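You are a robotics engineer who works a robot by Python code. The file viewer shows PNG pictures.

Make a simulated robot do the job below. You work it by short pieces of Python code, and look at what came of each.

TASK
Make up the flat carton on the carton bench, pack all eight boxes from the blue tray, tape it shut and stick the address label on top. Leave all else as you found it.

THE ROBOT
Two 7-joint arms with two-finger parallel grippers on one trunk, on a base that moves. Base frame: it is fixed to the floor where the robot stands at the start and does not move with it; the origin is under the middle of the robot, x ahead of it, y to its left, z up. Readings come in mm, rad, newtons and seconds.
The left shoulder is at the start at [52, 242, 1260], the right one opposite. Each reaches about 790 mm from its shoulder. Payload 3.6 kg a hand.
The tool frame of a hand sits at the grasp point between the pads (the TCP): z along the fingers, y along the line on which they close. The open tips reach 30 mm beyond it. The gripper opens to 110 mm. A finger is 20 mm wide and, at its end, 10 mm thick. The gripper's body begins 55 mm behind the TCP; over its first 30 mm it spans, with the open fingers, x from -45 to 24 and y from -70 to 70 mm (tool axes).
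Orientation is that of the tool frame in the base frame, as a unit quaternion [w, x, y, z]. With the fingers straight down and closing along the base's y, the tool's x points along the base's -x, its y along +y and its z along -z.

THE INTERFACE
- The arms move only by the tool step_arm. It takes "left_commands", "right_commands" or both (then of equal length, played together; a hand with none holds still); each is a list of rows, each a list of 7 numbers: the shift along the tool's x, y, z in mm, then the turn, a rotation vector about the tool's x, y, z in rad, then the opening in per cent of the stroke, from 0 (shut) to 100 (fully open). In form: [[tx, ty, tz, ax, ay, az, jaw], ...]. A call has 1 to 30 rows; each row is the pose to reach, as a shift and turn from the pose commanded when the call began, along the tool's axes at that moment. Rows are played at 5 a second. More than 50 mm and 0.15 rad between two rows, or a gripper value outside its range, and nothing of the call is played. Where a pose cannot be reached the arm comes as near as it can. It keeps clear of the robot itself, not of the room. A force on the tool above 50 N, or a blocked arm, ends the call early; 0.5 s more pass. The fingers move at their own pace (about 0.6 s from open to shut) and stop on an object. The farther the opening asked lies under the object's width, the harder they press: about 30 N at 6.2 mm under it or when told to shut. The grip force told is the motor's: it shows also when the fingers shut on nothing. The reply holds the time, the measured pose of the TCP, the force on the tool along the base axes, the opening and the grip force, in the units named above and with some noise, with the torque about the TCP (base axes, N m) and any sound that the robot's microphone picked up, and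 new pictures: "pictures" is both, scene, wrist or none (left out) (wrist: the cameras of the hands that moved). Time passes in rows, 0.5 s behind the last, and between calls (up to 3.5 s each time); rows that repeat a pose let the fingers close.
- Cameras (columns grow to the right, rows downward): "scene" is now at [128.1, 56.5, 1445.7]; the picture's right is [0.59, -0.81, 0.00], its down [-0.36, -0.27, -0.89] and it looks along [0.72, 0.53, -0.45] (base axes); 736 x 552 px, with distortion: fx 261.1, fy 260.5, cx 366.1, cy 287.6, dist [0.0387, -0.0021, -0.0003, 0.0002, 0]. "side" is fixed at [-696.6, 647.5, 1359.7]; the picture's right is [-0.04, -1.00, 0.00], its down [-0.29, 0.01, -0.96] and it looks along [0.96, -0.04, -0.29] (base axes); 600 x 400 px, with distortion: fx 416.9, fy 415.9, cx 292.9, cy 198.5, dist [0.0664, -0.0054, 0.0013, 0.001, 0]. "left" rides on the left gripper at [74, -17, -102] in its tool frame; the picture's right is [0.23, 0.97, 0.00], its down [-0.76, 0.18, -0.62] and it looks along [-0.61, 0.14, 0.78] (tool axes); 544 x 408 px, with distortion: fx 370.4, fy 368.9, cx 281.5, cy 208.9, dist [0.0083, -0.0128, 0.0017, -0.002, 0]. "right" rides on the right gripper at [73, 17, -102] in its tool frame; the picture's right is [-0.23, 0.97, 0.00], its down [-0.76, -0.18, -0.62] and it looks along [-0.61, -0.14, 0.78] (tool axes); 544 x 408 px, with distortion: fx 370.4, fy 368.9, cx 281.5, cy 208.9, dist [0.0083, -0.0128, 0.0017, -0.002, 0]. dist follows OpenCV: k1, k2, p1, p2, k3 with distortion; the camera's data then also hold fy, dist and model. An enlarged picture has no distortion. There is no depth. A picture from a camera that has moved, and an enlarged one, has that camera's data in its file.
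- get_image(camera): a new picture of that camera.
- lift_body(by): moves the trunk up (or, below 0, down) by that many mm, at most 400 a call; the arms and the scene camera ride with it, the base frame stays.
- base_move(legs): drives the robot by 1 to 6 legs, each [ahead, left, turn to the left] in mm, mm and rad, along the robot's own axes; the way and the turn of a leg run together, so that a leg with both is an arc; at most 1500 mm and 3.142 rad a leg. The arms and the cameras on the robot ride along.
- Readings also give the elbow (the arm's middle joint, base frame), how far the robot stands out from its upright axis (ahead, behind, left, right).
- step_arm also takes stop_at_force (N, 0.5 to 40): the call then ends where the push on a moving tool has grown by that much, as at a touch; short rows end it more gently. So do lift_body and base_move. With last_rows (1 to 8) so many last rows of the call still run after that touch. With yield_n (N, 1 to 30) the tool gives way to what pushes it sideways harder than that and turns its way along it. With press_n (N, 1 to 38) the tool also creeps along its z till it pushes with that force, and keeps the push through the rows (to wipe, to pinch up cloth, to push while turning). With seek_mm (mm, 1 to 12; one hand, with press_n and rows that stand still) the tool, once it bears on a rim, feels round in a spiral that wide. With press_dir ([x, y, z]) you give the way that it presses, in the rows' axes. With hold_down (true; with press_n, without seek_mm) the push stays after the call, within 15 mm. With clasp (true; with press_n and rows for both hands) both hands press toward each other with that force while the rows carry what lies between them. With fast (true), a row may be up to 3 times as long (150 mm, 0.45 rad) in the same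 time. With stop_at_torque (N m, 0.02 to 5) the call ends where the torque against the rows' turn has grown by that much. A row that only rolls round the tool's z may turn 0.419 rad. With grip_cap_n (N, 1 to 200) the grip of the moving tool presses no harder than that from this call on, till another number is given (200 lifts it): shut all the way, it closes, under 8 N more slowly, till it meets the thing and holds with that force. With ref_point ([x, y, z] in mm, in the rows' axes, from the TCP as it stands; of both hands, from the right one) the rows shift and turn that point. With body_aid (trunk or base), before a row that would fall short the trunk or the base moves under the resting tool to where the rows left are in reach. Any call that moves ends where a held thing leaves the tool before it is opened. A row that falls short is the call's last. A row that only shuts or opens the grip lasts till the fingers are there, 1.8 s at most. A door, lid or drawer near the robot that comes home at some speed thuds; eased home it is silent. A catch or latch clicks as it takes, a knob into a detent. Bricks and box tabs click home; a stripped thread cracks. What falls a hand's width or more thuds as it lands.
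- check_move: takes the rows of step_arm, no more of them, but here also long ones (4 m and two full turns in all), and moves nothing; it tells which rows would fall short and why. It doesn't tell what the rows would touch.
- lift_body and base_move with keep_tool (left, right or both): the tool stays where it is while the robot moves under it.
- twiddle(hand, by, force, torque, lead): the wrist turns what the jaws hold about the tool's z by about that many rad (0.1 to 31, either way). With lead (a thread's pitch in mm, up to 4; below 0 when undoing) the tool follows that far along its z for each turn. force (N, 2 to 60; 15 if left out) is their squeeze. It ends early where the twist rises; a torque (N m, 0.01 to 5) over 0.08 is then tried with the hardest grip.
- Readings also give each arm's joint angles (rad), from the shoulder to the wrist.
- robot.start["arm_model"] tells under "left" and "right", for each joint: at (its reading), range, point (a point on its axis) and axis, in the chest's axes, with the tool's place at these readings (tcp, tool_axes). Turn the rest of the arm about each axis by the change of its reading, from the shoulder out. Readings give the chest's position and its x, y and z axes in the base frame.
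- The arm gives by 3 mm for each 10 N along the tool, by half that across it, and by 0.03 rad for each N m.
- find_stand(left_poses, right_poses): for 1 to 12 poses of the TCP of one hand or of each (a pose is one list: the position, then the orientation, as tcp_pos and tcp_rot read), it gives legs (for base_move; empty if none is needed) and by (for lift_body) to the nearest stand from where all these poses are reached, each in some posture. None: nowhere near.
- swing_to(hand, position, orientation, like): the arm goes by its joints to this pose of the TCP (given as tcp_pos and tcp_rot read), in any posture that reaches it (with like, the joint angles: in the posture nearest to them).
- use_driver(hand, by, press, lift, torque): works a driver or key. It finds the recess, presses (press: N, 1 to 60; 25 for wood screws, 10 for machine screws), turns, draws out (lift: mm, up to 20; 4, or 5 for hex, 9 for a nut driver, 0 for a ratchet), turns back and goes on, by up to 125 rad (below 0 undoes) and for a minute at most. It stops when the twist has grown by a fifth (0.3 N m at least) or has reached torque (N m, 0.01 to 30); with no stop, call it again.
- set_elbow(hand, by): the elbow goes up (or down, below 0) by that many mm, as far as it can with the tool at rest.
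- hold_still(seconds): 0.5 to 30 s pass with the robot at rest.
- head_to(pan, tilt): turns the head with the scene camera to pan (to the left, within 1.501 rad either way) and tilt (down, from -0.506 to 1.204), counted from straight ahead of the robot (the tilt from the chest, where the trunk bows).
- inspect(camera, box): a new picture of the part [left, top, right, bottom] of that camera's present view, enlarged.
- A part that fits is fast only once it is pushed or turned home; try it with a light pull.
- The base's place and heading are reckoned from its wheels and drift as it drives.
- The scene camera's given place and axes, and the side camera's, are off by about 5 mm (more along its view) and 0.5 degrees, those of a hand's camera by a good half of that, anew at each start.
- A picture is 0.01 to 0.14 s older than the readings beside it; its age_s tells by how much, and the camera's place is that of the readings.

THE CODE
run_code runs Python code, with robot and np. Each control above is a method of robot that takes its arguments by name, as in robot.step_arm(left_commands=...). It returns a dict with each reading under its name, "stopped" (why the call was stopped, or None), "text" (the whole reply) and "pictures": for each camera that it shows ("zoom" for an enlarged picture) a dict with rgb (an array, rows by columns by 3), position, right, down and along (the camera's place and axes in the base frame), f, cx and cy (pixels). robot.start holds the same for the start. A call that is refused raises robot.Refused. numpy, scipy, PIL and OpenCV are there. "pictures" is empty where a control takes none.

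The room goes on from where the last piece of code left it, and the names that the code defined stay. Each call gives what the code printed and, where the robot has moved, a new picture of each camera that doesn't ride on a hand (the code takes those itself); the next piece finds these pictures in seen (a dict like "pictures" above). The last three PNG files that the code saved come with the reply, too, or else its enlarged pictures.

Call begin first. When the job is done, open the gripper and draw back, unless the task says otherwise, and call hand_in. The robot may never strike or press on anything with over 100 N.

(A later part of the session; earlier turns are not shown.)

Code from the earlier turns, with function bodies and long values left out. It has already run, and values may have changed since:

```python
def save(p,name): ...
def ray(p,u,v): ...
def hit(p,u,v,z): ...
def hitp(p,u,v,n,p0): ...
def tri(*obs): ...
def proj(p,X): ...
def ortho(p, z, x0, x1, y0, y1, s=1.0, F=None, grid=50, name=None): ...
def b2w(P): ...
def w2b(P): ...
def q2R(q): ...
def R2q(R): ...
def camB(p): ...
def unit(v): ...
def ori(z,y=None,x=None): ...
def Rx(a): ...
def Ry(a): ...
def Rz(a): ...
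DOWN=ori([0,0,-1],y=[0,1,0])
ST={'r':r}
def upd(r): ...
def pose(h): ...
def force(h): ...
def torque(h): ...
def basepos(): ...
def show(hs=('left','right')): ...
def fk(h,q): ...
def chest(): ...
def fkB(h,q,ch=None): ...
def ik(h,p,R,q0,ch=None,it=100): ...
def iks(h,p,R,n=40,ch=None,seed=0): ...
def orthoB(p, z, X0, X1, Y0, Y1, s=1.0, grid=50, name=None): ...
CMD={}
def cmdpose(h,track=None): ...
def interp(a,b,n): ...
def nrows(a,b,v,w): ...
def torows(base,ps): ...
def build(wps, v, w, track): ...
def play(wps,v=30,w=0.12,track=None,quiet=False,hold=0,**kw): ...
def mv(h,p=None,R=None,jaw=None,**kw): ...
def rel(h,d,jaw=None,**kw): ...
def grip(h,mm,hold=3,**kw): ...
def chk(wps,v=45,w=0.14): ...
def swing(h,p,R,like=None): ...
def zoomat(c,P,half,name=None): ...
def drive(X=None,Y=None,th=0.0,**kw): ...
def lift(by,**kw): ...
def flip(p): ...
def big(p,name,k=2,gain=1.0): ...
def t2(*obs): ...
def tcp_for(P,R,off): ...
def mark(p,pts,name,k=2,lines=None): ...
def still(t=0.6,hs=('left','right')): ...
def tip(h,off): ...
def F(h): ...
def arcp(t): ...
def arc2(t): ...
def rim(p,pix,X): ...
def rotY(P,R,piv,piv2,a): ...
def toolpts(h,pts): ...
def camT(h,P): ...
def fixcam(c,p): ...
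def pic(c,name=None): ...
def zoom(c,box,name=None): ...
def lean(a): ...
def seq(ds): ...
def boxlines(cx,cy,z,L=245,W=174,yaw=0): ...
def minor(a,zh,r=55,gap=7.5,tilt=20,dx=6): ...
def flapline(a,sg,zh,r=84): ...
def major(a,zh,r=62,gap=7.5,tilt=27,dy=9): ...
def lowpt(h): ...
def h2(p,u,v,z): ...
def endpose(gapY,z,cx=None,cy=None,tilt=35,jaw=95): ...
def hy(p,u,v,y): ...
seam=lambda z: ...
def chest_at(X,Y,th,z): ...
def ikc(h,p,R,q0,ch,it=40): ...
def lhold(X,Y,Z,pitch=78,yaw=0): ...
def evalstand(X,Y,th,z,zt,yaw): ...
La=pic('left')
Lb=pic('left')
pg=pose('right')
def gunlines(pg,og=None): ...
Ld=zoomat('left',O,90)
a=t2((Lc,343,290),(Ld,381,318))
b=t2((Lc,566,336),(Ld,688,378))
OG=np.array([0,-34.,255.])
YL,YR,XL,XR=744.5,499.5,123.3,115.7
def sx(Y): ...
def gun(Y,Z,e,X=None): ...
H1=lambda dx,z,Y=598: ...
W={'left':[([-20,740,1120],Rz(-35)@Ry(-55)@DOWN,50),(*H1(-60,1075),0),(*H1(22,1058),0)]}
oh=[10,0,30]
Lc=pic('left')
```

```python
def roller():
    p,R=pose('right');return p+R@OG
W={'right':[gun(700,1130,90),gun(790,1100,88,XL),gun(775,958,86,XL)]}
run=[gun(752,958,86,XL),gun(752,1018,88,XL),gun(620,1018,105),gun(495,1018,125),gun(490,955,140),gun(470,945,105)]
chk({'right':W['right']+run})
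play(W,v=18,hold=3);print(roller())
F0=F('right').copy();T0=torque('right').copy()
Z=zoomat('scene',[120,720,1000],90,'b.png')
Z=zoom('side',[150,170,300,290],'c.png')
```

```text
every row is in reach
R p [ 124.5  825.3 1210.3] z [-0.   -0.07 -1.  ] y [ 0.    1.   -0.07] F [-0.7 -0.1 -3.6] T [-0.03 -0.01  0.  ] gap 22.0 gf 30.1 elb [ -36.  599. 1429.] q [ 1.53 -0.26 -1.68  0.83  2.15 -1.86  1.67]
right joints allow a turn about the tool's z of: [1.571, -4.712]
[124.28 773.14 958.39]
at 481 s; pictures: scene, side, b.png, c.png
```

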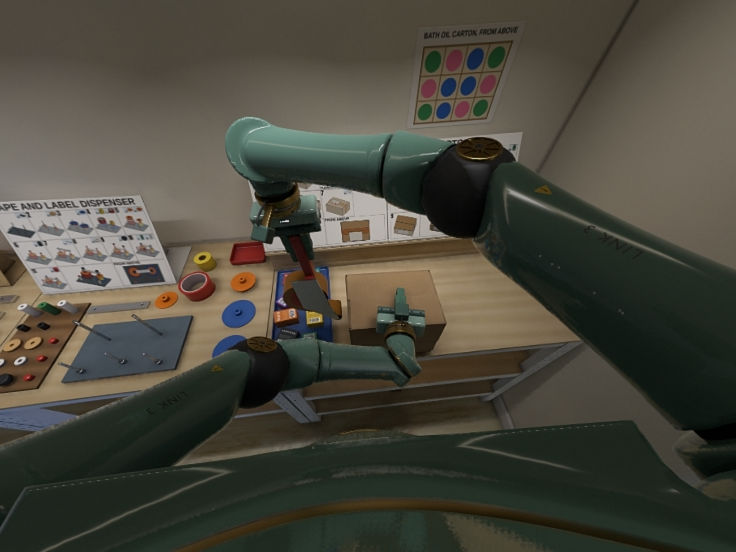

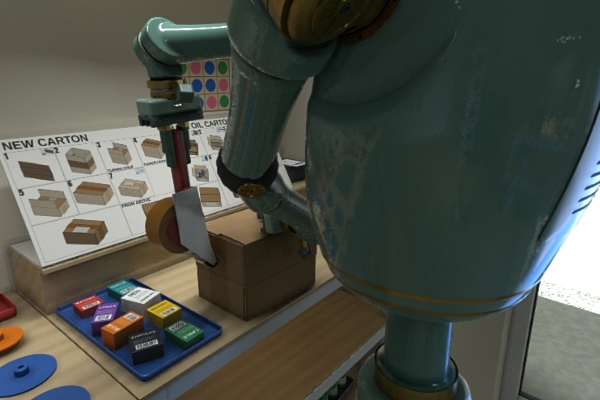

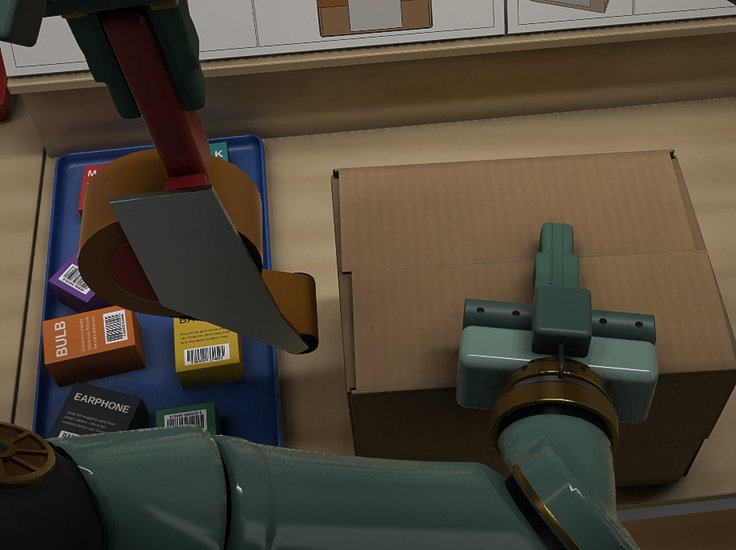

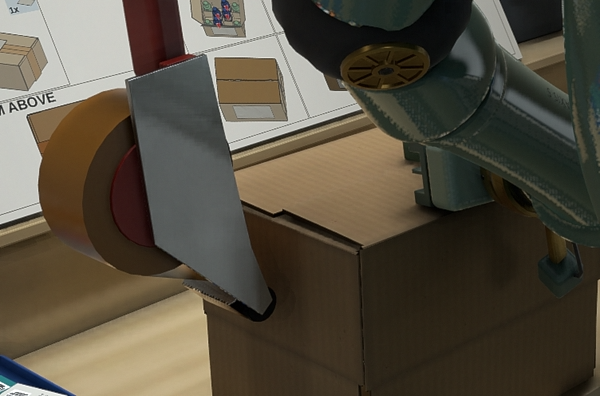

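```python
COM=np.array([0,20.,135.]);WG=4.2
def gforce():
    p,R=pose('right');f=F('right')+[0,0,WG];t=torque('right')-np.cross(R@COM/1000,[0,0,-WG])
    return f,t
def gstat(tag=''):
    f,t=gforce();print(tag,'roller',roller().round(1),'f',f.round(1),'t',t.round(2),'gap',ST['r']['right_finger_gap'],'| L',F('left').round(1),tip('left',oh).round(1),ST['r']['stopped'] or '',[l for l in ST['r']['text'].split('\n') if 'sound' in l.lower() or 'heard' in l.lower()] or '')
def gmv(*wps,v=3,hold=2,w=0.04,**kw):
    return play({'right':[gun(*a) for a in wps]},v=v,w=w,track=True,hold=hold,quiet=True,**kw)
gstat()
for Y in (762,758,755,752,749,746,744):
    gmv((Y,958,86,XL));gstat(Y)
    if gforce()[0][1]>5: break
Yw=Y
Z=zoomat('scene',[120,720,1000],70,'b.png')
Z=zoom('side',[170,200,270,280],'c.png')
```

```text
roller [124.3 773.1 958.4] f [-0.7 -0.1  0.6] t [ 0.01 -0.01  0.  ] gap 22.0 | L [ 0.6  2.  15.9] [ 129.2  600.1 1007.1]  
762 roller [123.7 761.1 958.6] f [-0.2 -0.3  0.4] t [-0.04 -0.02 -0.01] gap 22.0 | L [ 0.   1.3 16.4] [ 129.2  600.1 1007.1]  
758 roller [123.9 758.7 957.8] f [ 0.2 -0.4 -0.2] t [-0.02 -0.02 -0.03] gap 22.0 | L [ 1.9  0.9 15.3] [ 129.2  600.1 1007.1]  
755 roller [122.6 756.9 956.7] f [-0.4  2.4  0.4] t [ 0.42  0.   -0.01] gap 22.0 | L [ 0.2  1.4 16.9] [ 129.2  600.  1007.2]  
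752 roller [124.  757.2 957.5] f [-0.3  2.8  0.8] t [ 0.71 -0.01  0.03] gap 22.0 | L [ 1.1  0.4 16.5] [ 129.2  600.1 1007.3]  
749 roller [123.2 755.9 956.1] f [-0.1  4.2  0.6] t [ 0.95 -0.   -0.01] gap 22.0 | L [ 0.2 -0.4 17. ] [ 129.2  600.1 1007.3]  ['heard: rip']
746 roller [122.7 755.4 957.5] f [0.3 4.8 0.9] t [ 1.25 -0.03  0.03] gap 22.0 | L [ 0.9 -0.2 16. ] [ 129.2  600.1 1007.3]  
744 roller [123.8 755.4 957.1] f [ 0.3  4.9 -0.3] t [ 1.42 -0.02  0.  ] gap 22.0 | L [ 1.6  0.  15.6] [ 129.2  600.1 1007.3]
at 487 s; pictures: scene, side, b.png, c.png
```

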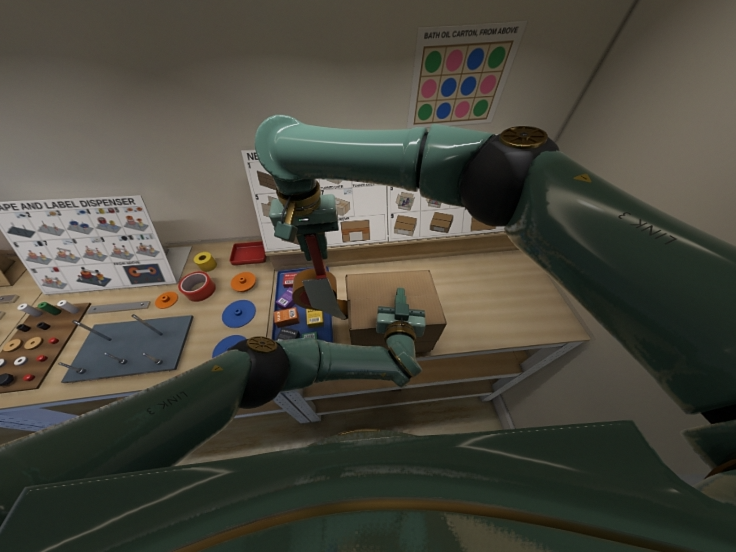

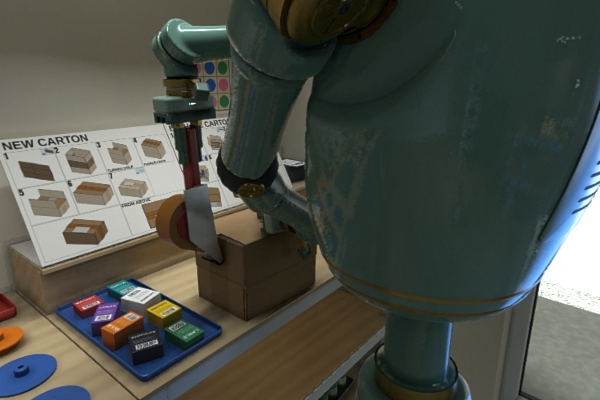

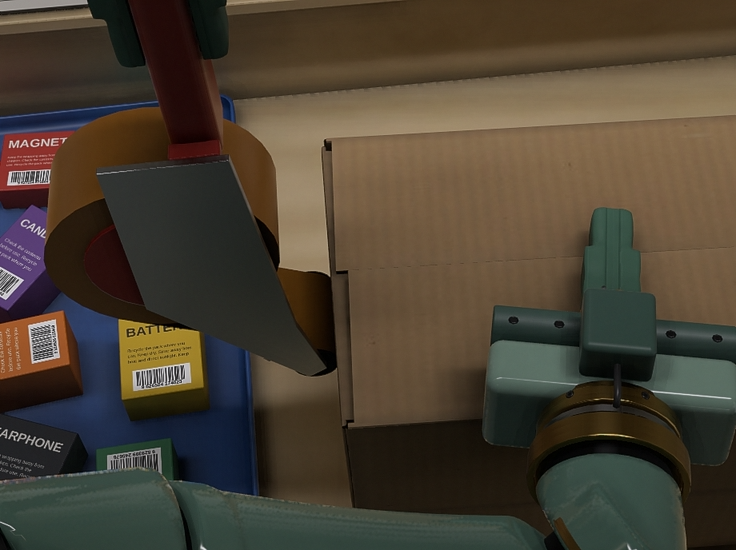

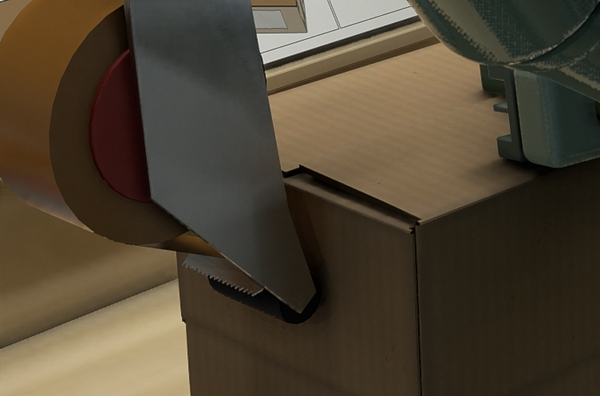

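```python
for Z_ in (965,975,985,995):
    gmv((744,Z_,86,XL),v=3);gstat(Z_)
Z=zoomat('scene',[120,720,1000],70,'b.png')
Z=zoom('side',[170,200,270,280],'c.png')
```

```text
965 roller [122.4 755.5 963. ] f [ 1.6  5.5 -0.1] t [1.39 0.   0.  ] gap 22.0 | L [ 0.5  0.5 15.8] [ 129.1  600.  1007.3]  
975 roller [123.  757.2 974. ] f [-0.4  5.  -0.6] t [ 1.42  0.01 -0.02] gap 22.0 | L [ 1.5  0.4 15.8] [ 129.1  600.  1007.3]  ['heard: rip']
985 roller [123.2 755.2 983.6] f [-0.5  6.1 -0.5] t [ 1.3  -0.04  0.  ] gap 22.0 | L [ 0.5  0.2 15.8] [ 129.1  600.  1007.3]  
995 roller [122.2 756.3 993.1] f [ 0.9  4.8 -0.3] t [1.3  0.02 0.  ] gap 22.0 | L [ 0.6 -0.8 15.3] [ 129.1  600.  1007.3]  ['heard: rip']
at 493 s; pictures: scene, side, b.png, c.png
```

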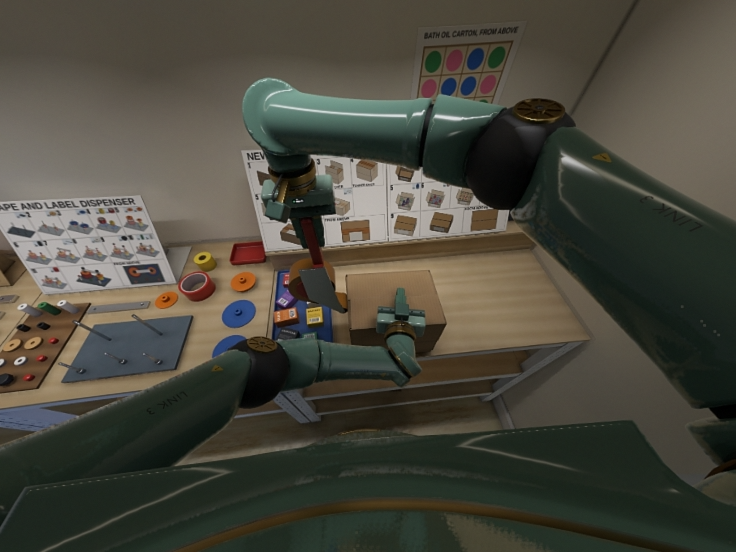

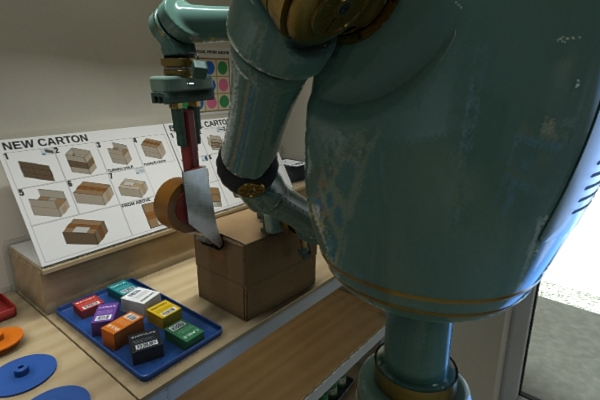

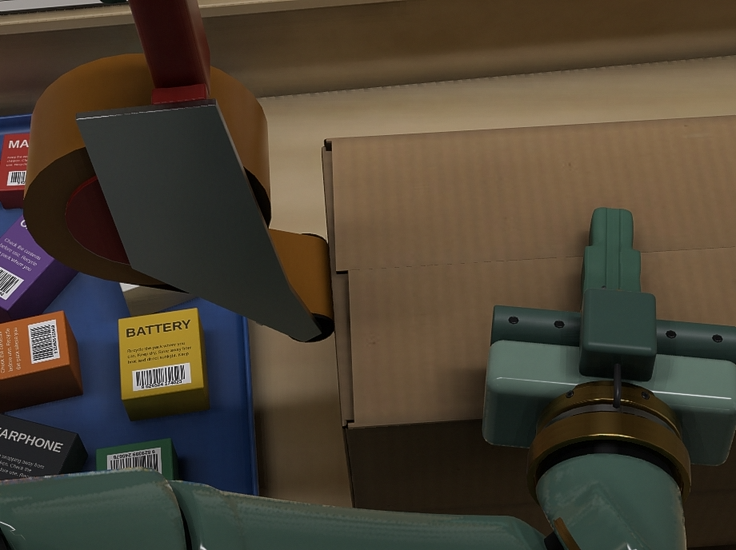

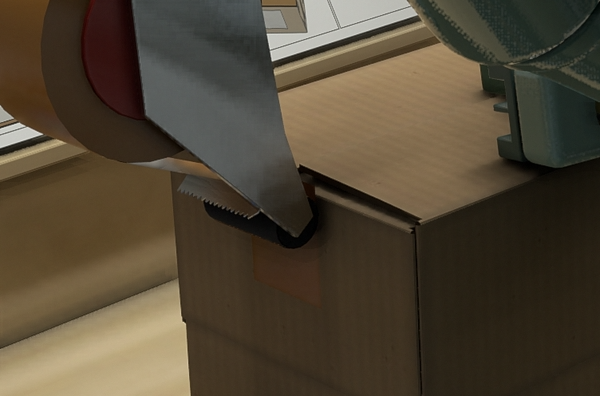

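```python
for Y,Z_ in ((744,1003),(744,1009),(744,1013),(743.5,1016),(741,1017.5),(736,1017.8),(730,1017.8),(722,1017.8)):
    gmv((Y,Z_,86+(744-Y)*0.15),v=2);gstat((Y,Z_))
Z=zoomat('scene',[120,720,1000],70,'b.png')
Z=zoom('side',[170,200,270,280],'c.png')
```

```text
(744, 1003) roller [ 122.5  755.7 1001.6] f [-0.8  5.6  0.3] t [ 1.45 -0.   -0.03] gap 22.0 | L [ 0.9 -1.3 15.6] [ 129.2  599.9 1007.3]  
(744, 1009) roller [ 122.7  753.6 1009.5] f [-0.   3.5  3. ] t [ 1.07 -0.01  0.05] gap 22.0 | L [ 1.3 -0.6 15.3] [ 129.1  599.8 1007.2]  ['heard: rip']
(744, 1013) roller [ 123.1  751.4 1012.5] f [0.  3.8 0.9] t [0.86 0.02 0.01] gap 22.0 | L [ 0.9  0.3 16. ] [ 129.1  599.8 1007.2]  
(743.5, 1016) roller [ 122.5  749.8 1015.9] f [-0.   3.3  2.7] t [0.62 0.01 0.05] gap 22.0 | L [ 0.8  0.9 15.2] [ 129.1  599.8 1007.2]  
(741, 1017.5) roller [ 124.2  738.5 1019.8] f [-0.2  2.1  5.1] t [ 0.25  0.04 -0.01] gap 22.0 | L [ 1.7  0.8 14.9] [ 129.   599.9 1007.2]  
(736, 1017.8) roller [ 123.9  732.  1020.2] f [ 1.2 -0.1  2.8] t [-0.25 -0.11 -0.03] gap 22.0 | L [-1.3  1.  14.8] [ 128.6  598.2 1007.7]  
(730, 1017.8) roller [ 123.2  726.3 1020.1] f [0.4 0.3 4.8] t [-0.2  -0.   -0.04] gap 22.0 | L [-0.2  0.1 14.9] [ 128.5  598.3 1007.7]  
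(722, 1017.8) roller [ 123.4  718.8 1019.5] f [ 0.5 -0.6  1.1] t [-0.02 -0.04 -0.01] gap 22.0 | L [-0.6 -0.3 15.2] [ 128.6  598.2 1007.7]
at 504 s; pictures: scene, side, b.png, c.png
```

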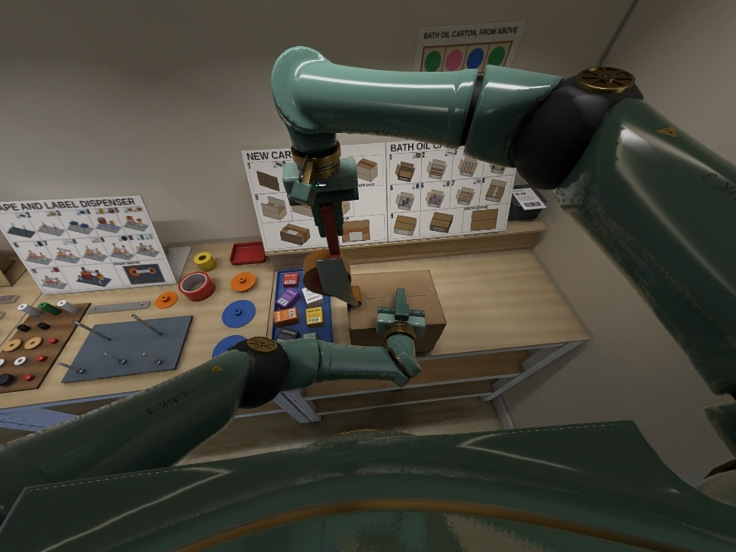

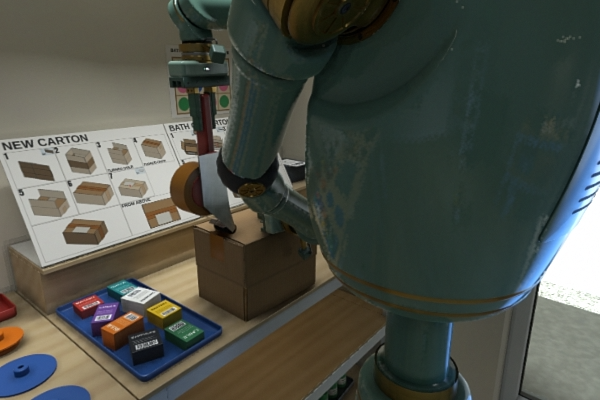

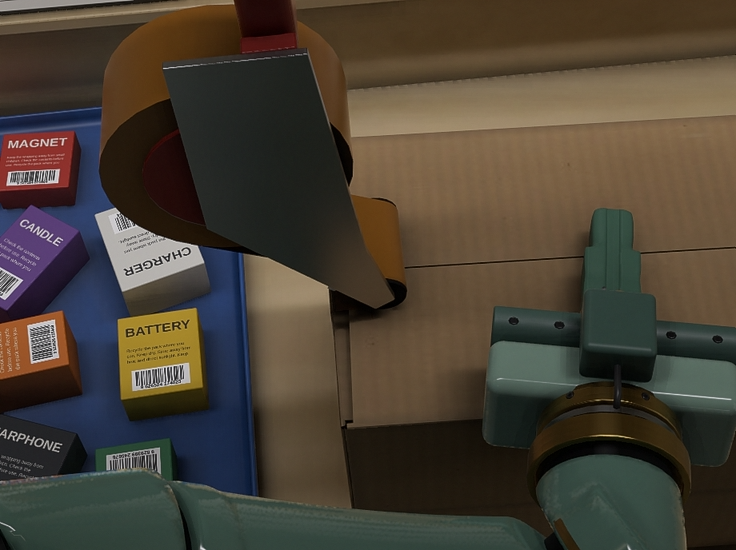

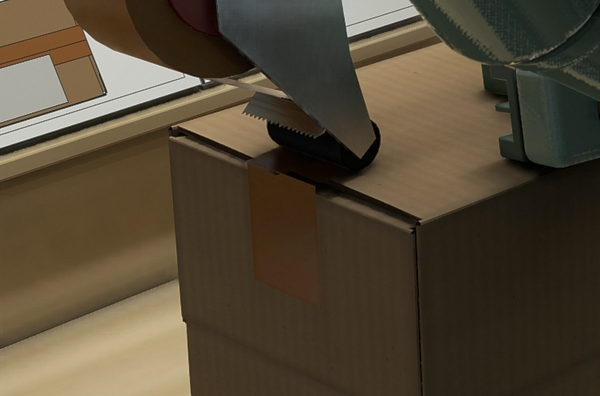

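```python
zc=1017.8
def eprof(Y): return float(np.interp(Y,[500,640,722],[118,92,89.3]))
def rollto(Ys,target=11):
    global zc
    for Y in Ys:
        e=eprof(Y);a=np.radians(e-90-7.6)
        comp=0.3*np.cos(a)**2+2.1*np.sin(a)**2
        gmv((Y,zc,e),v=4);gstat((Y,round(zc,1)))
        zc+=np.clip((gforce()[0][2]-target)*comp*0.7,-2.5,2.5)
zc=1015.8
rollto([722,721,720,714,706,698,690,680,670,660,650])
Z=zoomat('scene',[120,680,1000],70,'b.png')
Z=zoom('side',[180,195,280,275],'c.png')
```

```text
(722, 1015.8) roller [ 123.8  718.6 1019.1] f [-0.1 -0.5  6.9] t [-0.21  0.1   0.  ] gap 22.0 | L [-0.2 -0.8 15.1] [ 128.5  598.3 1007.7]  
(721, np.float64(1014.8)) roller [ 122.8  718.8 1019. ] f [0.1 1.7 8.5] t [-0.14  0.08  0.02] gap 22.0 | L [ 0.3 -0.6 15.9] [ 128.4  598.4 1007.7]  
(720, np.float64(1014.2)) roller [ 123.   718.4 1019. ] f [-0.7  0.7 10.8] t [-0.12  0.03  0.01] gap 22.0 | L [-0.7  0.5 15. ] [ 128.2  598.5 1007.7]  
(714, np.float64(1014.2)) roller [ 122.2  713.4 1017.6] f [-0.1  1.6 11.3] t [-0.08 -0.09 -0.01] gap 22.0 | L [-0.2 -0.2 15.1] [ 128.2  598.5 1007.7]  ['heard: rip']
(706, np.float64(1014.3)) roller [ 122.1  706.3 1018.3] f [-0.3  0.8  8.8] t [-0.1   0.03 -0.03] gap 22.0 | L [-0.8  0.5 15.6] [ 128.1  598.3 1007.6]  
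(698, np.float64(1013.8)) roller [ 122.6  697.3 1019. ] f [-0.4  1.1 11.1] t [-0.02 -0.09  0.  ] gap 22.0 | L [-0.6 -1.1 14.4] [ 128.   598.4 1007.6]  ['heard: rip']
(690, np.float64(1013.8)) roller [ 122.   687.3 1019.2] f [ 0.3  0.8 11.3] t [-0.03 -0.07  0.03] gap 22.0 | L [-0.1 -0.2 15.2] [ 127.1  600.2 1006.4]  
(680, np.float64(1013.8)) roller [ 121.3  679.8 1018.2] f [-0.6  1.4 10.1] t [-0.03 -0.06  0.03] gap 22.0 | L [ 0.   0.6 15. ] [ 127.1  600.2 1006.4]  
(670, np.float64(1013.6)) roller [ 121.8  669.6 1019.5] f [-0.9  0.7 11.9] t [ 0.02 -0.1   0.03] gap 22.0 | L [ 0.6  0.3 14.6] [ 127.1  600.2 1006.4]  ['heard: rip']
(660, np.float64(1013.8)) roller [ 120.2  662.  1019.4] f [ 0.5  1.5 11.5] t [ 0.01 -0.14  0.02] gap 22.0 | L [-0.1  0.2 15.2] [ 127.1  600.2 1006.4]  
(650, np.float64(1014.0)) roller [ 119.5  649.  1018.6] f [-0.3  0.5 11.3] t [ 0.05 -0.05 -0.01] gap 22.0 | L [ 0.4 -0.6 14.9] [ 127.1  600.2 1006.4]  ['heard: rip']
at 514 s; pictures: scene, side, b.png, c.png
```

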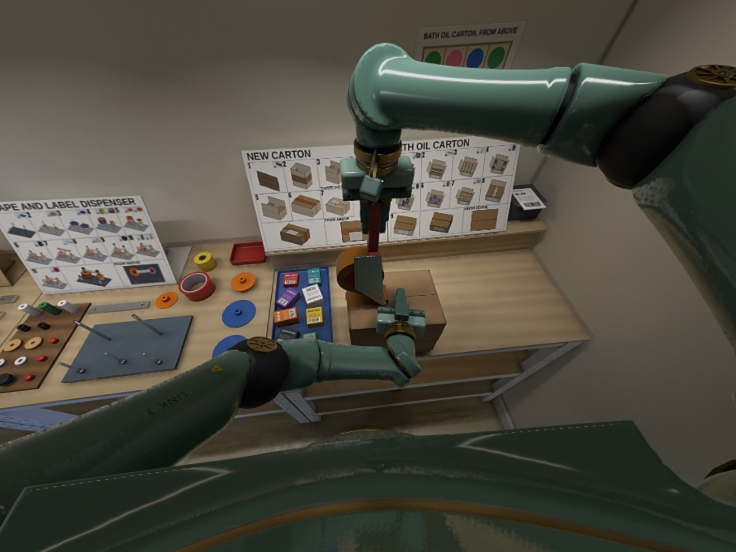

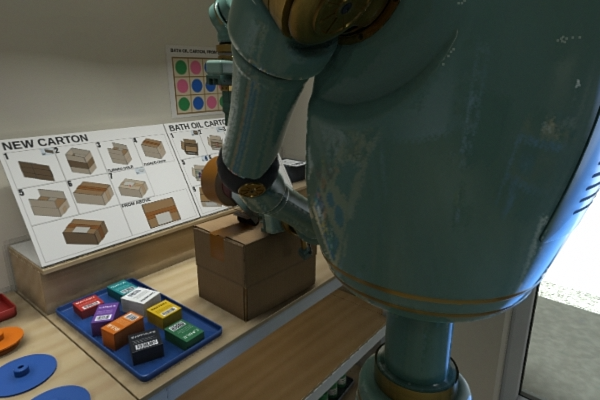

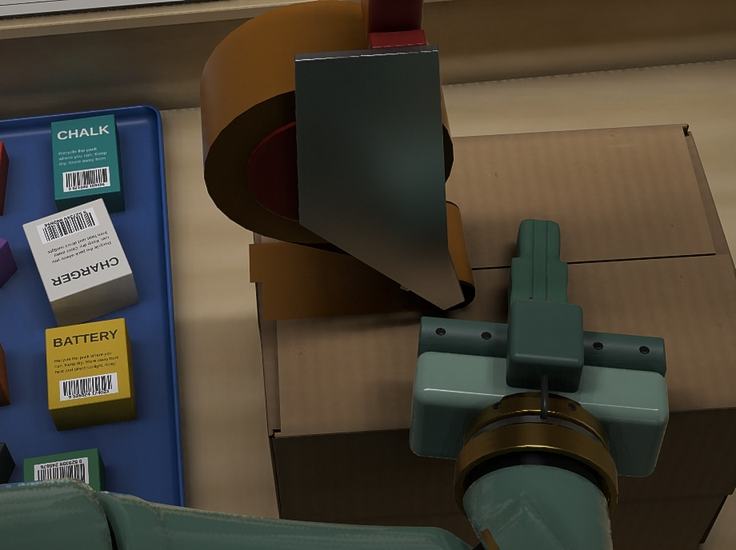

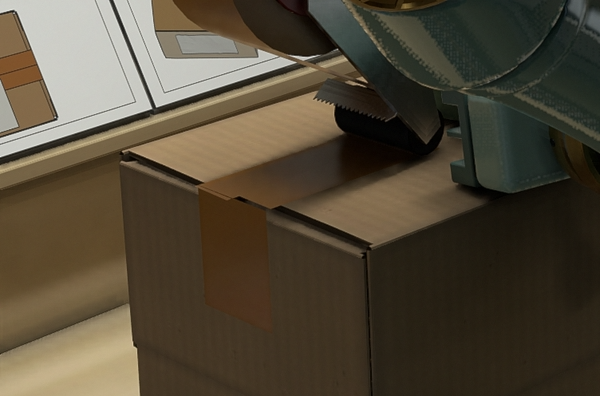

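```python
H2=lambda z,dx=-62,Y=610:lhold(sx(Y)+dx,Y,z,58,-12)
p,R_=CMD['left']
mv('left',p+[0,0,7],None,v=2.5,track=True,hold=2,quiet=True);gstat('lifted')
play({'left':[(p+[0,0,16],None),(p+[-70,0,18],None),(*H2(1024),55),(*H2(1012),55)]},v=10,track=True,hold=2,quiet=True);gstat('over')
for i in range(12):
    if F('left')[2]>16: break
    rel('left',[0,0,-1.5],track=True,hold=2,quiet=True)
gstat('held')
Z=zoomat('scene',[120,640,1000],70,'b.png')
Lc=pic('left');big(Lc,'a.png')
```

```text
lifted roller [ 119.8  649.4 1018.6] f [-0.   1.2 12.9] t [0.07 0.02 0.02] gap 22.0 | L [-0.9 -0.2  0. ] [ 129.2  600.  1008.3]  
over roller [ 120.   649.3 1018.5] f [-0.4  0.9 12.4] t [-0.01  0.01 -0.01] gap 22.0 | L [-0.  -0.6 -0.3] [  55.8  613.4 1010.7]  
held roller [ 120.1  648.6 1018.3] f [-0.4  1.4 12. ] t [-0.02 -0.08  0.02] gap 22.0 | L [-1.4  0.1 18.8] [  56.7  611.5 1008.3]
at 524 s; pictures: scene, side, b.png, a.png
```

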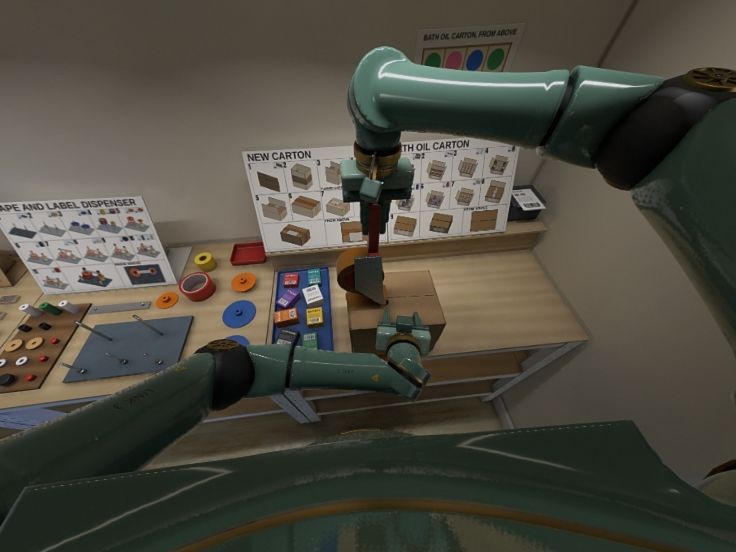

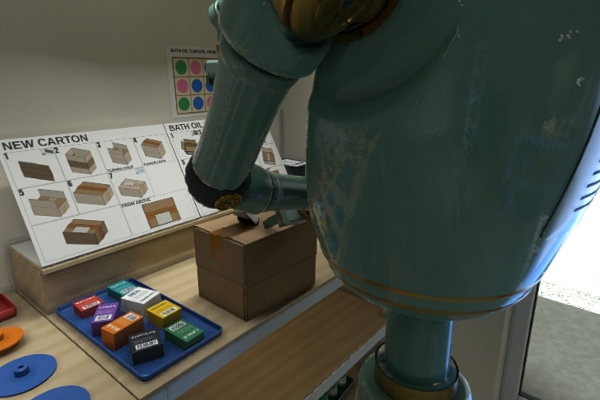

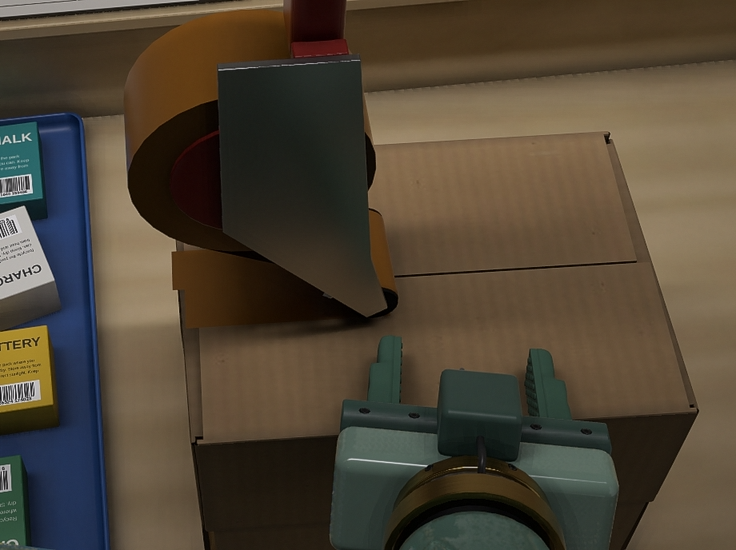

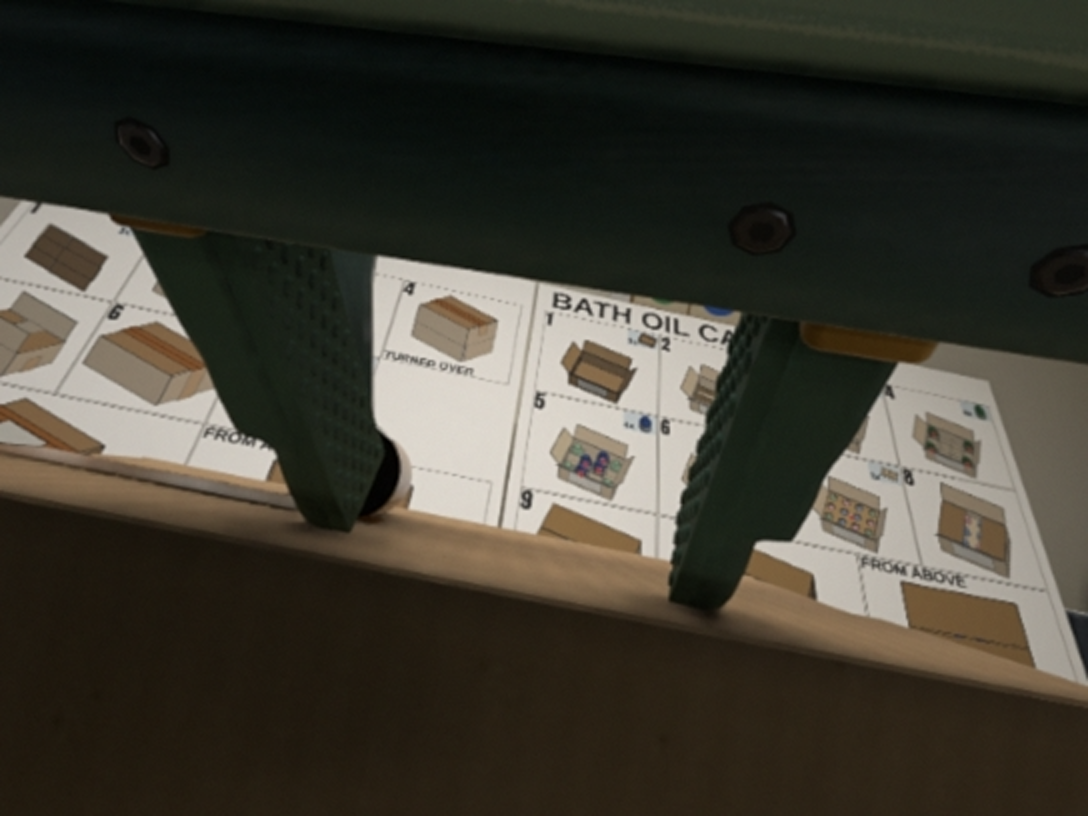

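```python
dn=0.
def Cmat(e):
    a=np.radians(e-90-7.6);av=np.array([-np.sin(a),np.cos(a)]);bv=np.array([np.cos(a),np.sin(a)])
    return 0.33*np.outer(av,av)+2.15*np.outer(bv,bv)
def follow(steps,v=4,gain=0.6,X=None):
    # steps: (Y,Z,e,psi,N): roller centre, handle angle, normal (deg from +Y), force
    global dn
    for Y,Z_,e,psi,N in steps:
        n=np.array([np.cos(np.radians(psi)),np.sin(np.radians(psi))]);C=Cmat(e)
        c=np.array([Y,Z_])-C@n*(N+dn)
        gmv((c[0],c[1],e,sx(np.clip(Y,YR,YL)) if X is None else X),v=v);gstat((round(Y),round(Z_),round(e),round(psi),N,round(dn,1)))
        f,t=gforce();dn+=float(np.clip((N-f[1:]@n)*gain,-2,2))
        if ST['r']['stopped'] or np.linalg.norm(f)>25: break
dn=2.
follow([(Y,1018.6,float(np.interp(Y,[515,640],[124,93])),90,float(np.interp(Y,[515,640],[9.5,11]))) for Y in (640,628,616,604,592,580,568,556,544,532,522,514)])
Z=zoomat('scene',[120,560,1000],70,'b.png')
Lc=pic('left');big(Lc,'a.png')
```

```text
(640, 1019, 93, 90, 11.0, 2.0) roller [ 121.1  641.4 1018.7] f [-0.2  0.6 10.7] t [ 0.02 -0.1   0.01] gap 22.0 | L [-0.1  0.1 18.2] [  56.5  611.1 1007.2]  
(628, 1019, 96, 90, 10.856, 2.2) roller [ 119.6  629.9 1018.2] f [-0.2  1.1 12.3] t [ 0.23 -0.07  0.02] gap 22.0 | L [-0.1 -0.1 18.7] [  56.5  611.  1007.1]  ['heard: rip']
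(616, 1019, 99, 90, 10.712, 1.3) roller [ 119.3  615.3 1020.2] f [ 0.1 -0.   9.5] t [ 0.22 -0.17  0.  ] gap 22.0 | L [-0.5 -0.7 18.3] [  56.5  611.  1007.1]  ['heard: rip']
(604, 1019, 102, 90, 10.568, 2.0) roller [ 118.5  601.9 1019.4] f [0.1 0.6 8.2] t [ 0.46 -0.13  0.01] gap 22.0 | L [ 1.1  0.7 18.6] [  56.7  611.  1007.1]  
(592, 1019, 105, 90, 10.424, 3.5) roller [ 119.4  591.9 1018.8] f [-0.   1.6 10.7] t [ 0.65 -0.12  0.01] gap 22.0 | L [-0.3 -1.5 18.8] [  56.6  611.  1007.1]  ['heard: rip']
(580, 1019, 108, 90, 10.28, 3.3) roller [ 118.   578.3 1019.7] f [0.8 0.3 9.9] t [ 0.72 -0.13  0.01] gap 22.0 | L [-0.  -0.8 18.9] [  56.6  611.  1007.1]  
(568, 1019, 111, 90, 10.136, 3.5) roller [ 117.3  566.8 1018.3] f [ 0.2  0.8 11.1] t [ 0.86 -0.04  0.02] gap 22.0 | L [-0.3 -0.3 18.7] [  56.5  611.  1007.1]  ['heard: rip']
(556, 1019, 114, 90, 9.992, 2.9) roller [ 117.1  554.9 1019.3] f [0.  0.7 9.1] t [ 0.84 -0.17  0.02] gap 22.0 | L [ 0.5 -0.9 17.6] [  56.7  611.  1007.1]  ['heard: rip']
(544, 1019, 117, 90, 9.848, 3.5) roller [ 116.3  543.1 1018.9] f [-0.7  0.  11.1] t [ 0.99 -0.11  0.01] gap 22.0 | L [ 0.6 -0.7 18.4] [  56.5  610.8 1007.1]  
(532, 1019, 120, 90, 9.704, 2.7) roller [ 115.1  529.7 1018.3] f [-0.2  0.4 10.1] t [1.09 0.01 0.02] gap 22.0 | L [ 1.1 -0.  18.1] [  56.6  610.9 1007.1]  ['heard: rip']
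(522, 1019, 122, 90, 9.584, 2.5) roller [ 116.2  519.4 1017.5] f [-0.6 -0.2  8.3] t [ 1.22 -0.02  0.03] gap 22.0 | L [ 0.2  0.3 18.4] [  56.6  610.9 1007.1]  
(514, 1019, 124, 90, 9.5, 3.3) roller [ 115.3  511.5 1018.1] f [ 0.4  0.3 10.2] t [ 1.4  -0.04  0.08] gap 22.0 | L [-0.3 -0.7 19. ] [  56.5  611.  1007.1]  ['heard: rip']
at 546 s; pictures: scene, side, b.png, a.png
```

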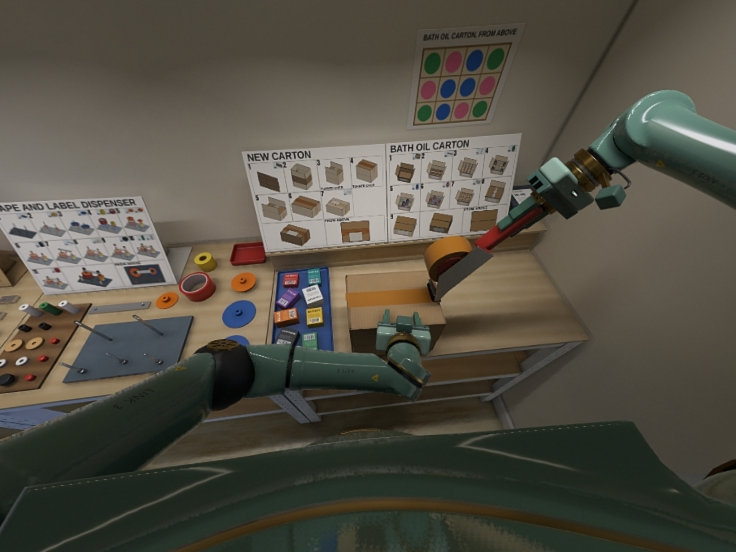

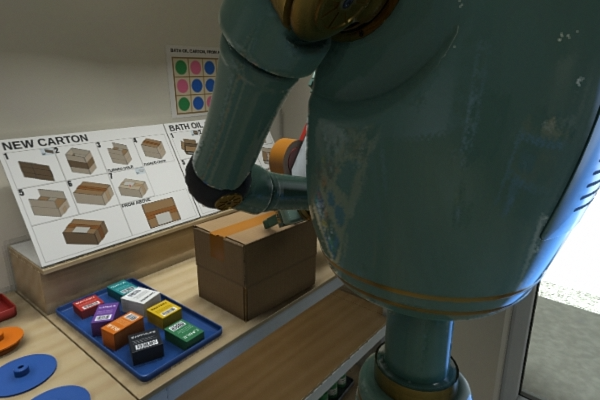

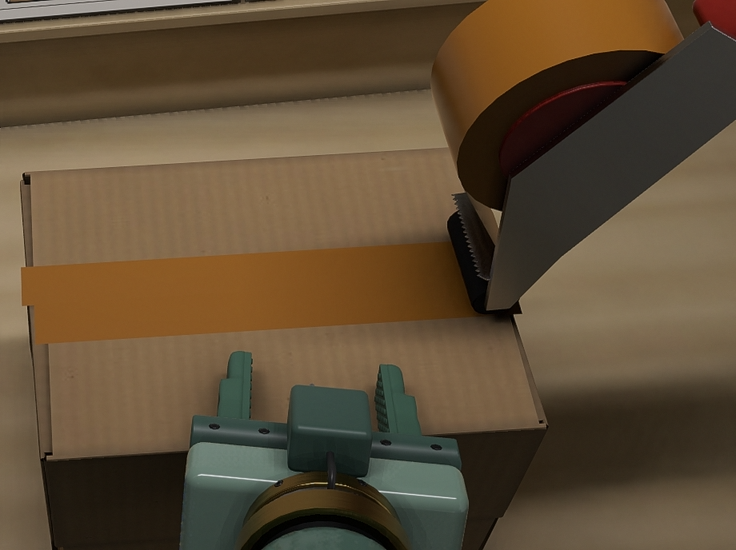

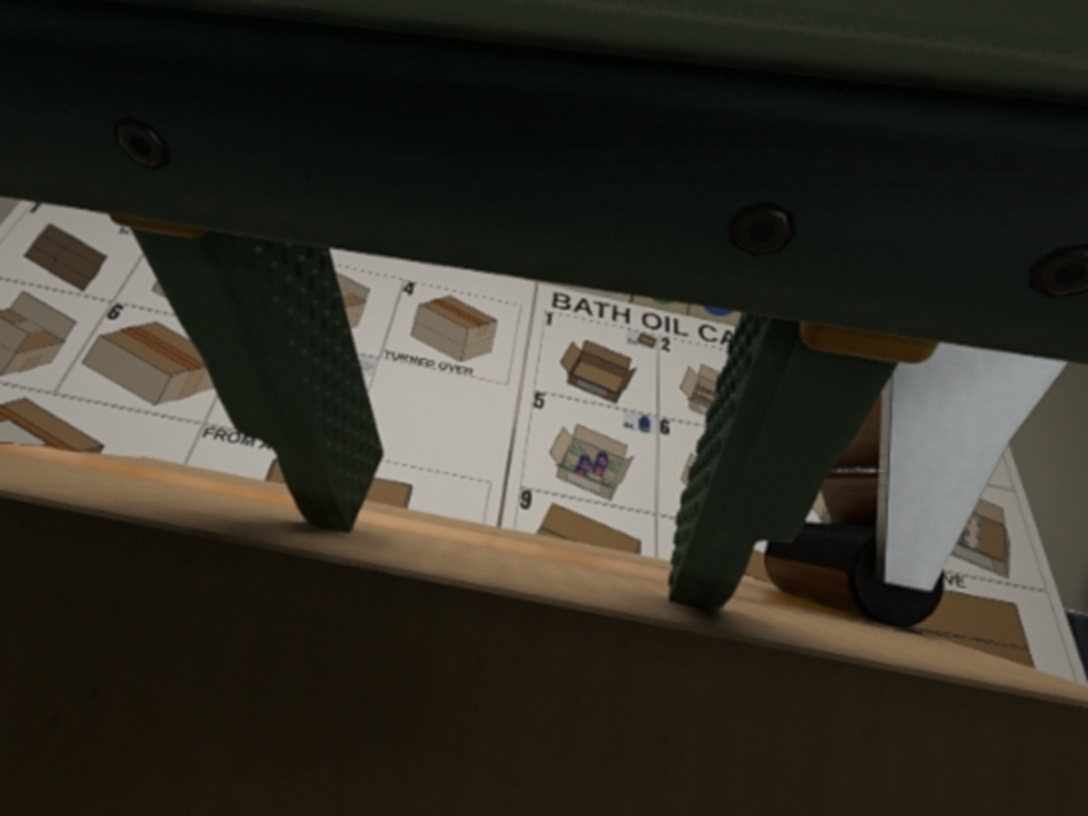

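```python
show(('right',))
for e in (142,146,150):
    chk({'right':[gun(500,1012,e-8,XR),gun(494,1000,e,XR),gun(494,955,e,XR)]})
```

```text
R p [ 115.4  390.6 1245.2] z [ 0.    0.58 -0.81] y [0.   0.81 0.58] F [0.4 0.3 6. ] T [ 1.   -0.04  0.08] gap 22.0 gf 29.5 elb [-171.  233. 1400.] q [ 1.26  1.07 -1.25  1.37  2.54 -1.7   0.74]
right joints allow a turn about the tool's z of: [2.443, -4.538] | heard: rip
every row is in reach
right hand would fall short: row 5 (row 5: the arm is stretched; short by 22.0 mm and 0.0 rad; the last pose is in reach with the trunk moved by -150.0 mm; with body_aid the robot looks for a place from which the rows are in reach)
right hand would fall short: row 5, 6 (row 5: joint 5 at its end (1 is at the shoulder); short by 13.0 mm and 0.035 rad; the last pose is in reach with the trunk moved by -200.0 mm; with body_aid the robot looks for a place from which the rows are in reach)
at 546 s; pictures: scene, side
```

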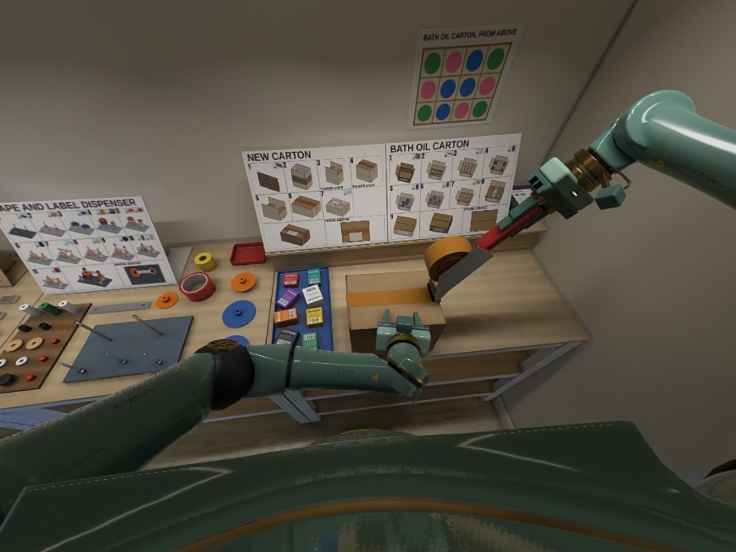

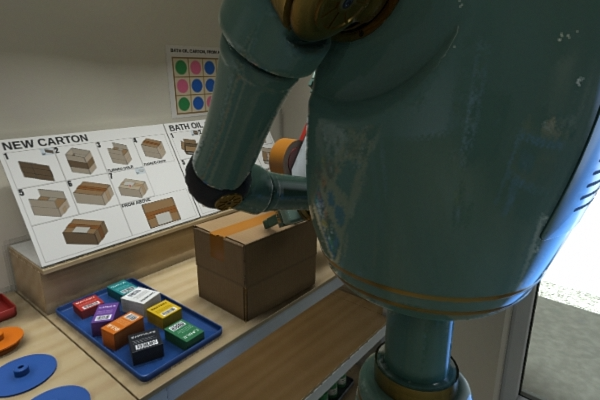

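```python
keep=dict(CMD)
for by in (-20,-40,-50):
    r=upd(robot.lift_body(by=by,keep_tool='both'));gstat(by);print(chest()[0])
    if r['stopped'] or F('left')[2]>28 or gforce()[0][2]>20: break
show()
for e in (146,150):
    chk({'right':[gun(500,1012,e-8,XR),gun(494,1000,e,XR),gun(494,955,e,XR)]})
```

```text
-20 roller [ 116.9  509.9 1019.4] f [-0.2  0.2  8.6] t [ 1.23 -0.13  0.02] gap 22.0 | L [-0.  -0.8 18.7] [  56.6  611.  1007.1]  
[-347.92  738.9  1429.8 ]
-40 roller [ 116.4  509.3 1019.4] f [-1.5 -0.2  9.8] t [1.17 0.08 0.08] gap 22.0 | L [ 0.2  0.3 17. ] [  56.5  611.4 1007.1]  
[-343.28  738.16 1390.4 ]
-50 roller [ 116.5  509.7 1019.6] f [-0.7  0.   9.4] t [ 1.1  -0.04  0.02] gap 22.0 | L [-0.3  0.2 16.9] [  55.5  612.9 1007.7]  
[-338.14  739.37 1341.9 ]
L p [  35.3  617.3 1031.6] z [ 0.84 -0.18 -0.51] y [ 0.21  0.98 -0.  ] F [-0.3  0.2 16.9] T [-0.1  -0.32  0.01] gap 59.9 gf 0.0 elb [ -93.  938. 1119.] q [ 0.82 -0.03 -1.6   1.73  0.37 -1.93  2.08]
R p [ 116.   389.6 1247.1] z [ 0.    0.58 -0.81] y [0.   0.81 0.58] F [-0.7  0.   5.2] T [ 0.7  -0.03  0.02] gap 22.0 gf 29.8 elb [-161.  225. 1336.] q [ 1.53  1.11 -1.26  1.43  2.72 -1.94  1.  ]
every row is in reach
right hand would fall short: row 5 (row 5: joint 5 at its end (1 is at the shoulder); short by 24.0 mm and 0.07 rad; another posture of the arm reaches the last pose; with body_aid the robot looks for a place from which the rows are in reach)
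at 550 s; pictures: scene, side
```

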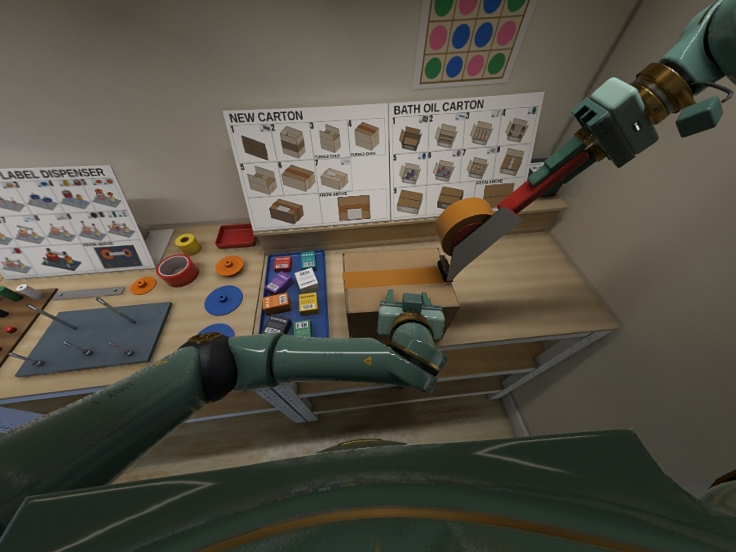

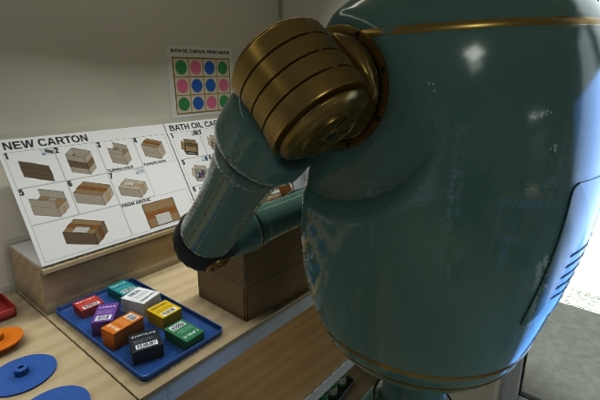

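```python
dn=2.5
follow([(508,1018.6,128,90,8.5),(503,1017.5,132,100,7.5)],v=3)
dn=min(dn,2)
follow([(500.5+12.5*np.cos(np.radians(ps)),1004+12.5*np.sin(np.radians(ps)),e,ps,6) for ps,e in((108,135),(125,138),(143,141),(160,143),(175,145))],v=2.5,gain=0.4)
dn=float(np.clip(dn,-1,1))
follow([(487.5,z,146,180,5.5) for z in(999,992)],v=3,gain=0.5)
Z=zoomat('scene',[120,520,1000],70,'b.png')
Lc=pic('left');big(Lc,'a.png')
```

```text
(508, 1019, 128, 90, 8.5, 2.5) roller [ 115.5  505.3 1019.4] f [-0.7 -0.6  9.5] t [1.27 0.02 0.  ] gap 22.0 | L [ 0.  -1.3 17.8] [  55.8  612.9 1007.7]  
(503, 1018, 132, 100, 7.5, 1.9) roller [ 115.3  502.7 1018.6] f [ 0.2 -0.9  9. ] t [ 1.14  0.09 -0.01] gap 22.0 | L [ 0.7  0.1 17.5] [  55.9  612.9 1007.7]  
(497, 1016, 135, 108, 6, 1.0) roller [ 116.2  492.6 1012. ] f [-0.6 -2.9  2.8] t [-0.11 -0.02 -0.01] gap 22.0 | L [-0.3  1.4 17.8] [  55.3  611.4 1008.5]  
(493, 1014, 138, 125, 6, 2.0) roller [ 116.   492.9 1013.5] f [-0.7 -2.7  3.1] t [-0.15  0.01  0.01] gap 22.0 | L [ 0.4 -0.9 19.4] [  55.4  611.5 1008.4]  
(491, 1012, 141, 143, 6, 2.7) roller [ 115.1  492.9 1011.5] f [ 0.5 -4.3  2.6] t [-0.14 -0.03  0.02] gap 22.0 | L [-0.4 -0.3 19.4] [  55.5  611.4 1008.4]  
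(489, 1008, 143, 160, 6, 3.1) roller [ 116.6  492.3 1012.5] f [-1.  -4.8  4.7] t [0.09 0.12 0.13] gap 22.0 | L [ 0.7 -0.6 18.8] [  55.2  611.3 1008.4]  
(488, 1005, 145, 175, 6, 3.1) roller [ 118.8  491.2 1011.3] f [-1.  -7.   6.6] t [0.09 0.11 0.18] gap 22.0 | L [ 0.5  1.  18.6] [  55.1  611.3 1008.4]  
(488, 999, 146, 180, 5.5, 1.0) roller [ 118.4  491.7 1010.7] f [-1.  -9.4 12.7] t [0.72 0.15 0.13] gap 22.0 | L [ 0.7  0.3 18.8] [  55.   611.4 1008.2]  
(488, 992, 146, 180, 5.5, -0.9) roller [119.8 487.5 990. ] f [ 0.1 -0.9  0.8] t [-0.21  0.    0.02] gap 22.0 | L [ 0.5 -0.6 18.3] [  57.   611.3 1008.2]  ['heard: rip']
at 565 s; pictures: scene, side, b.png, a.png
```

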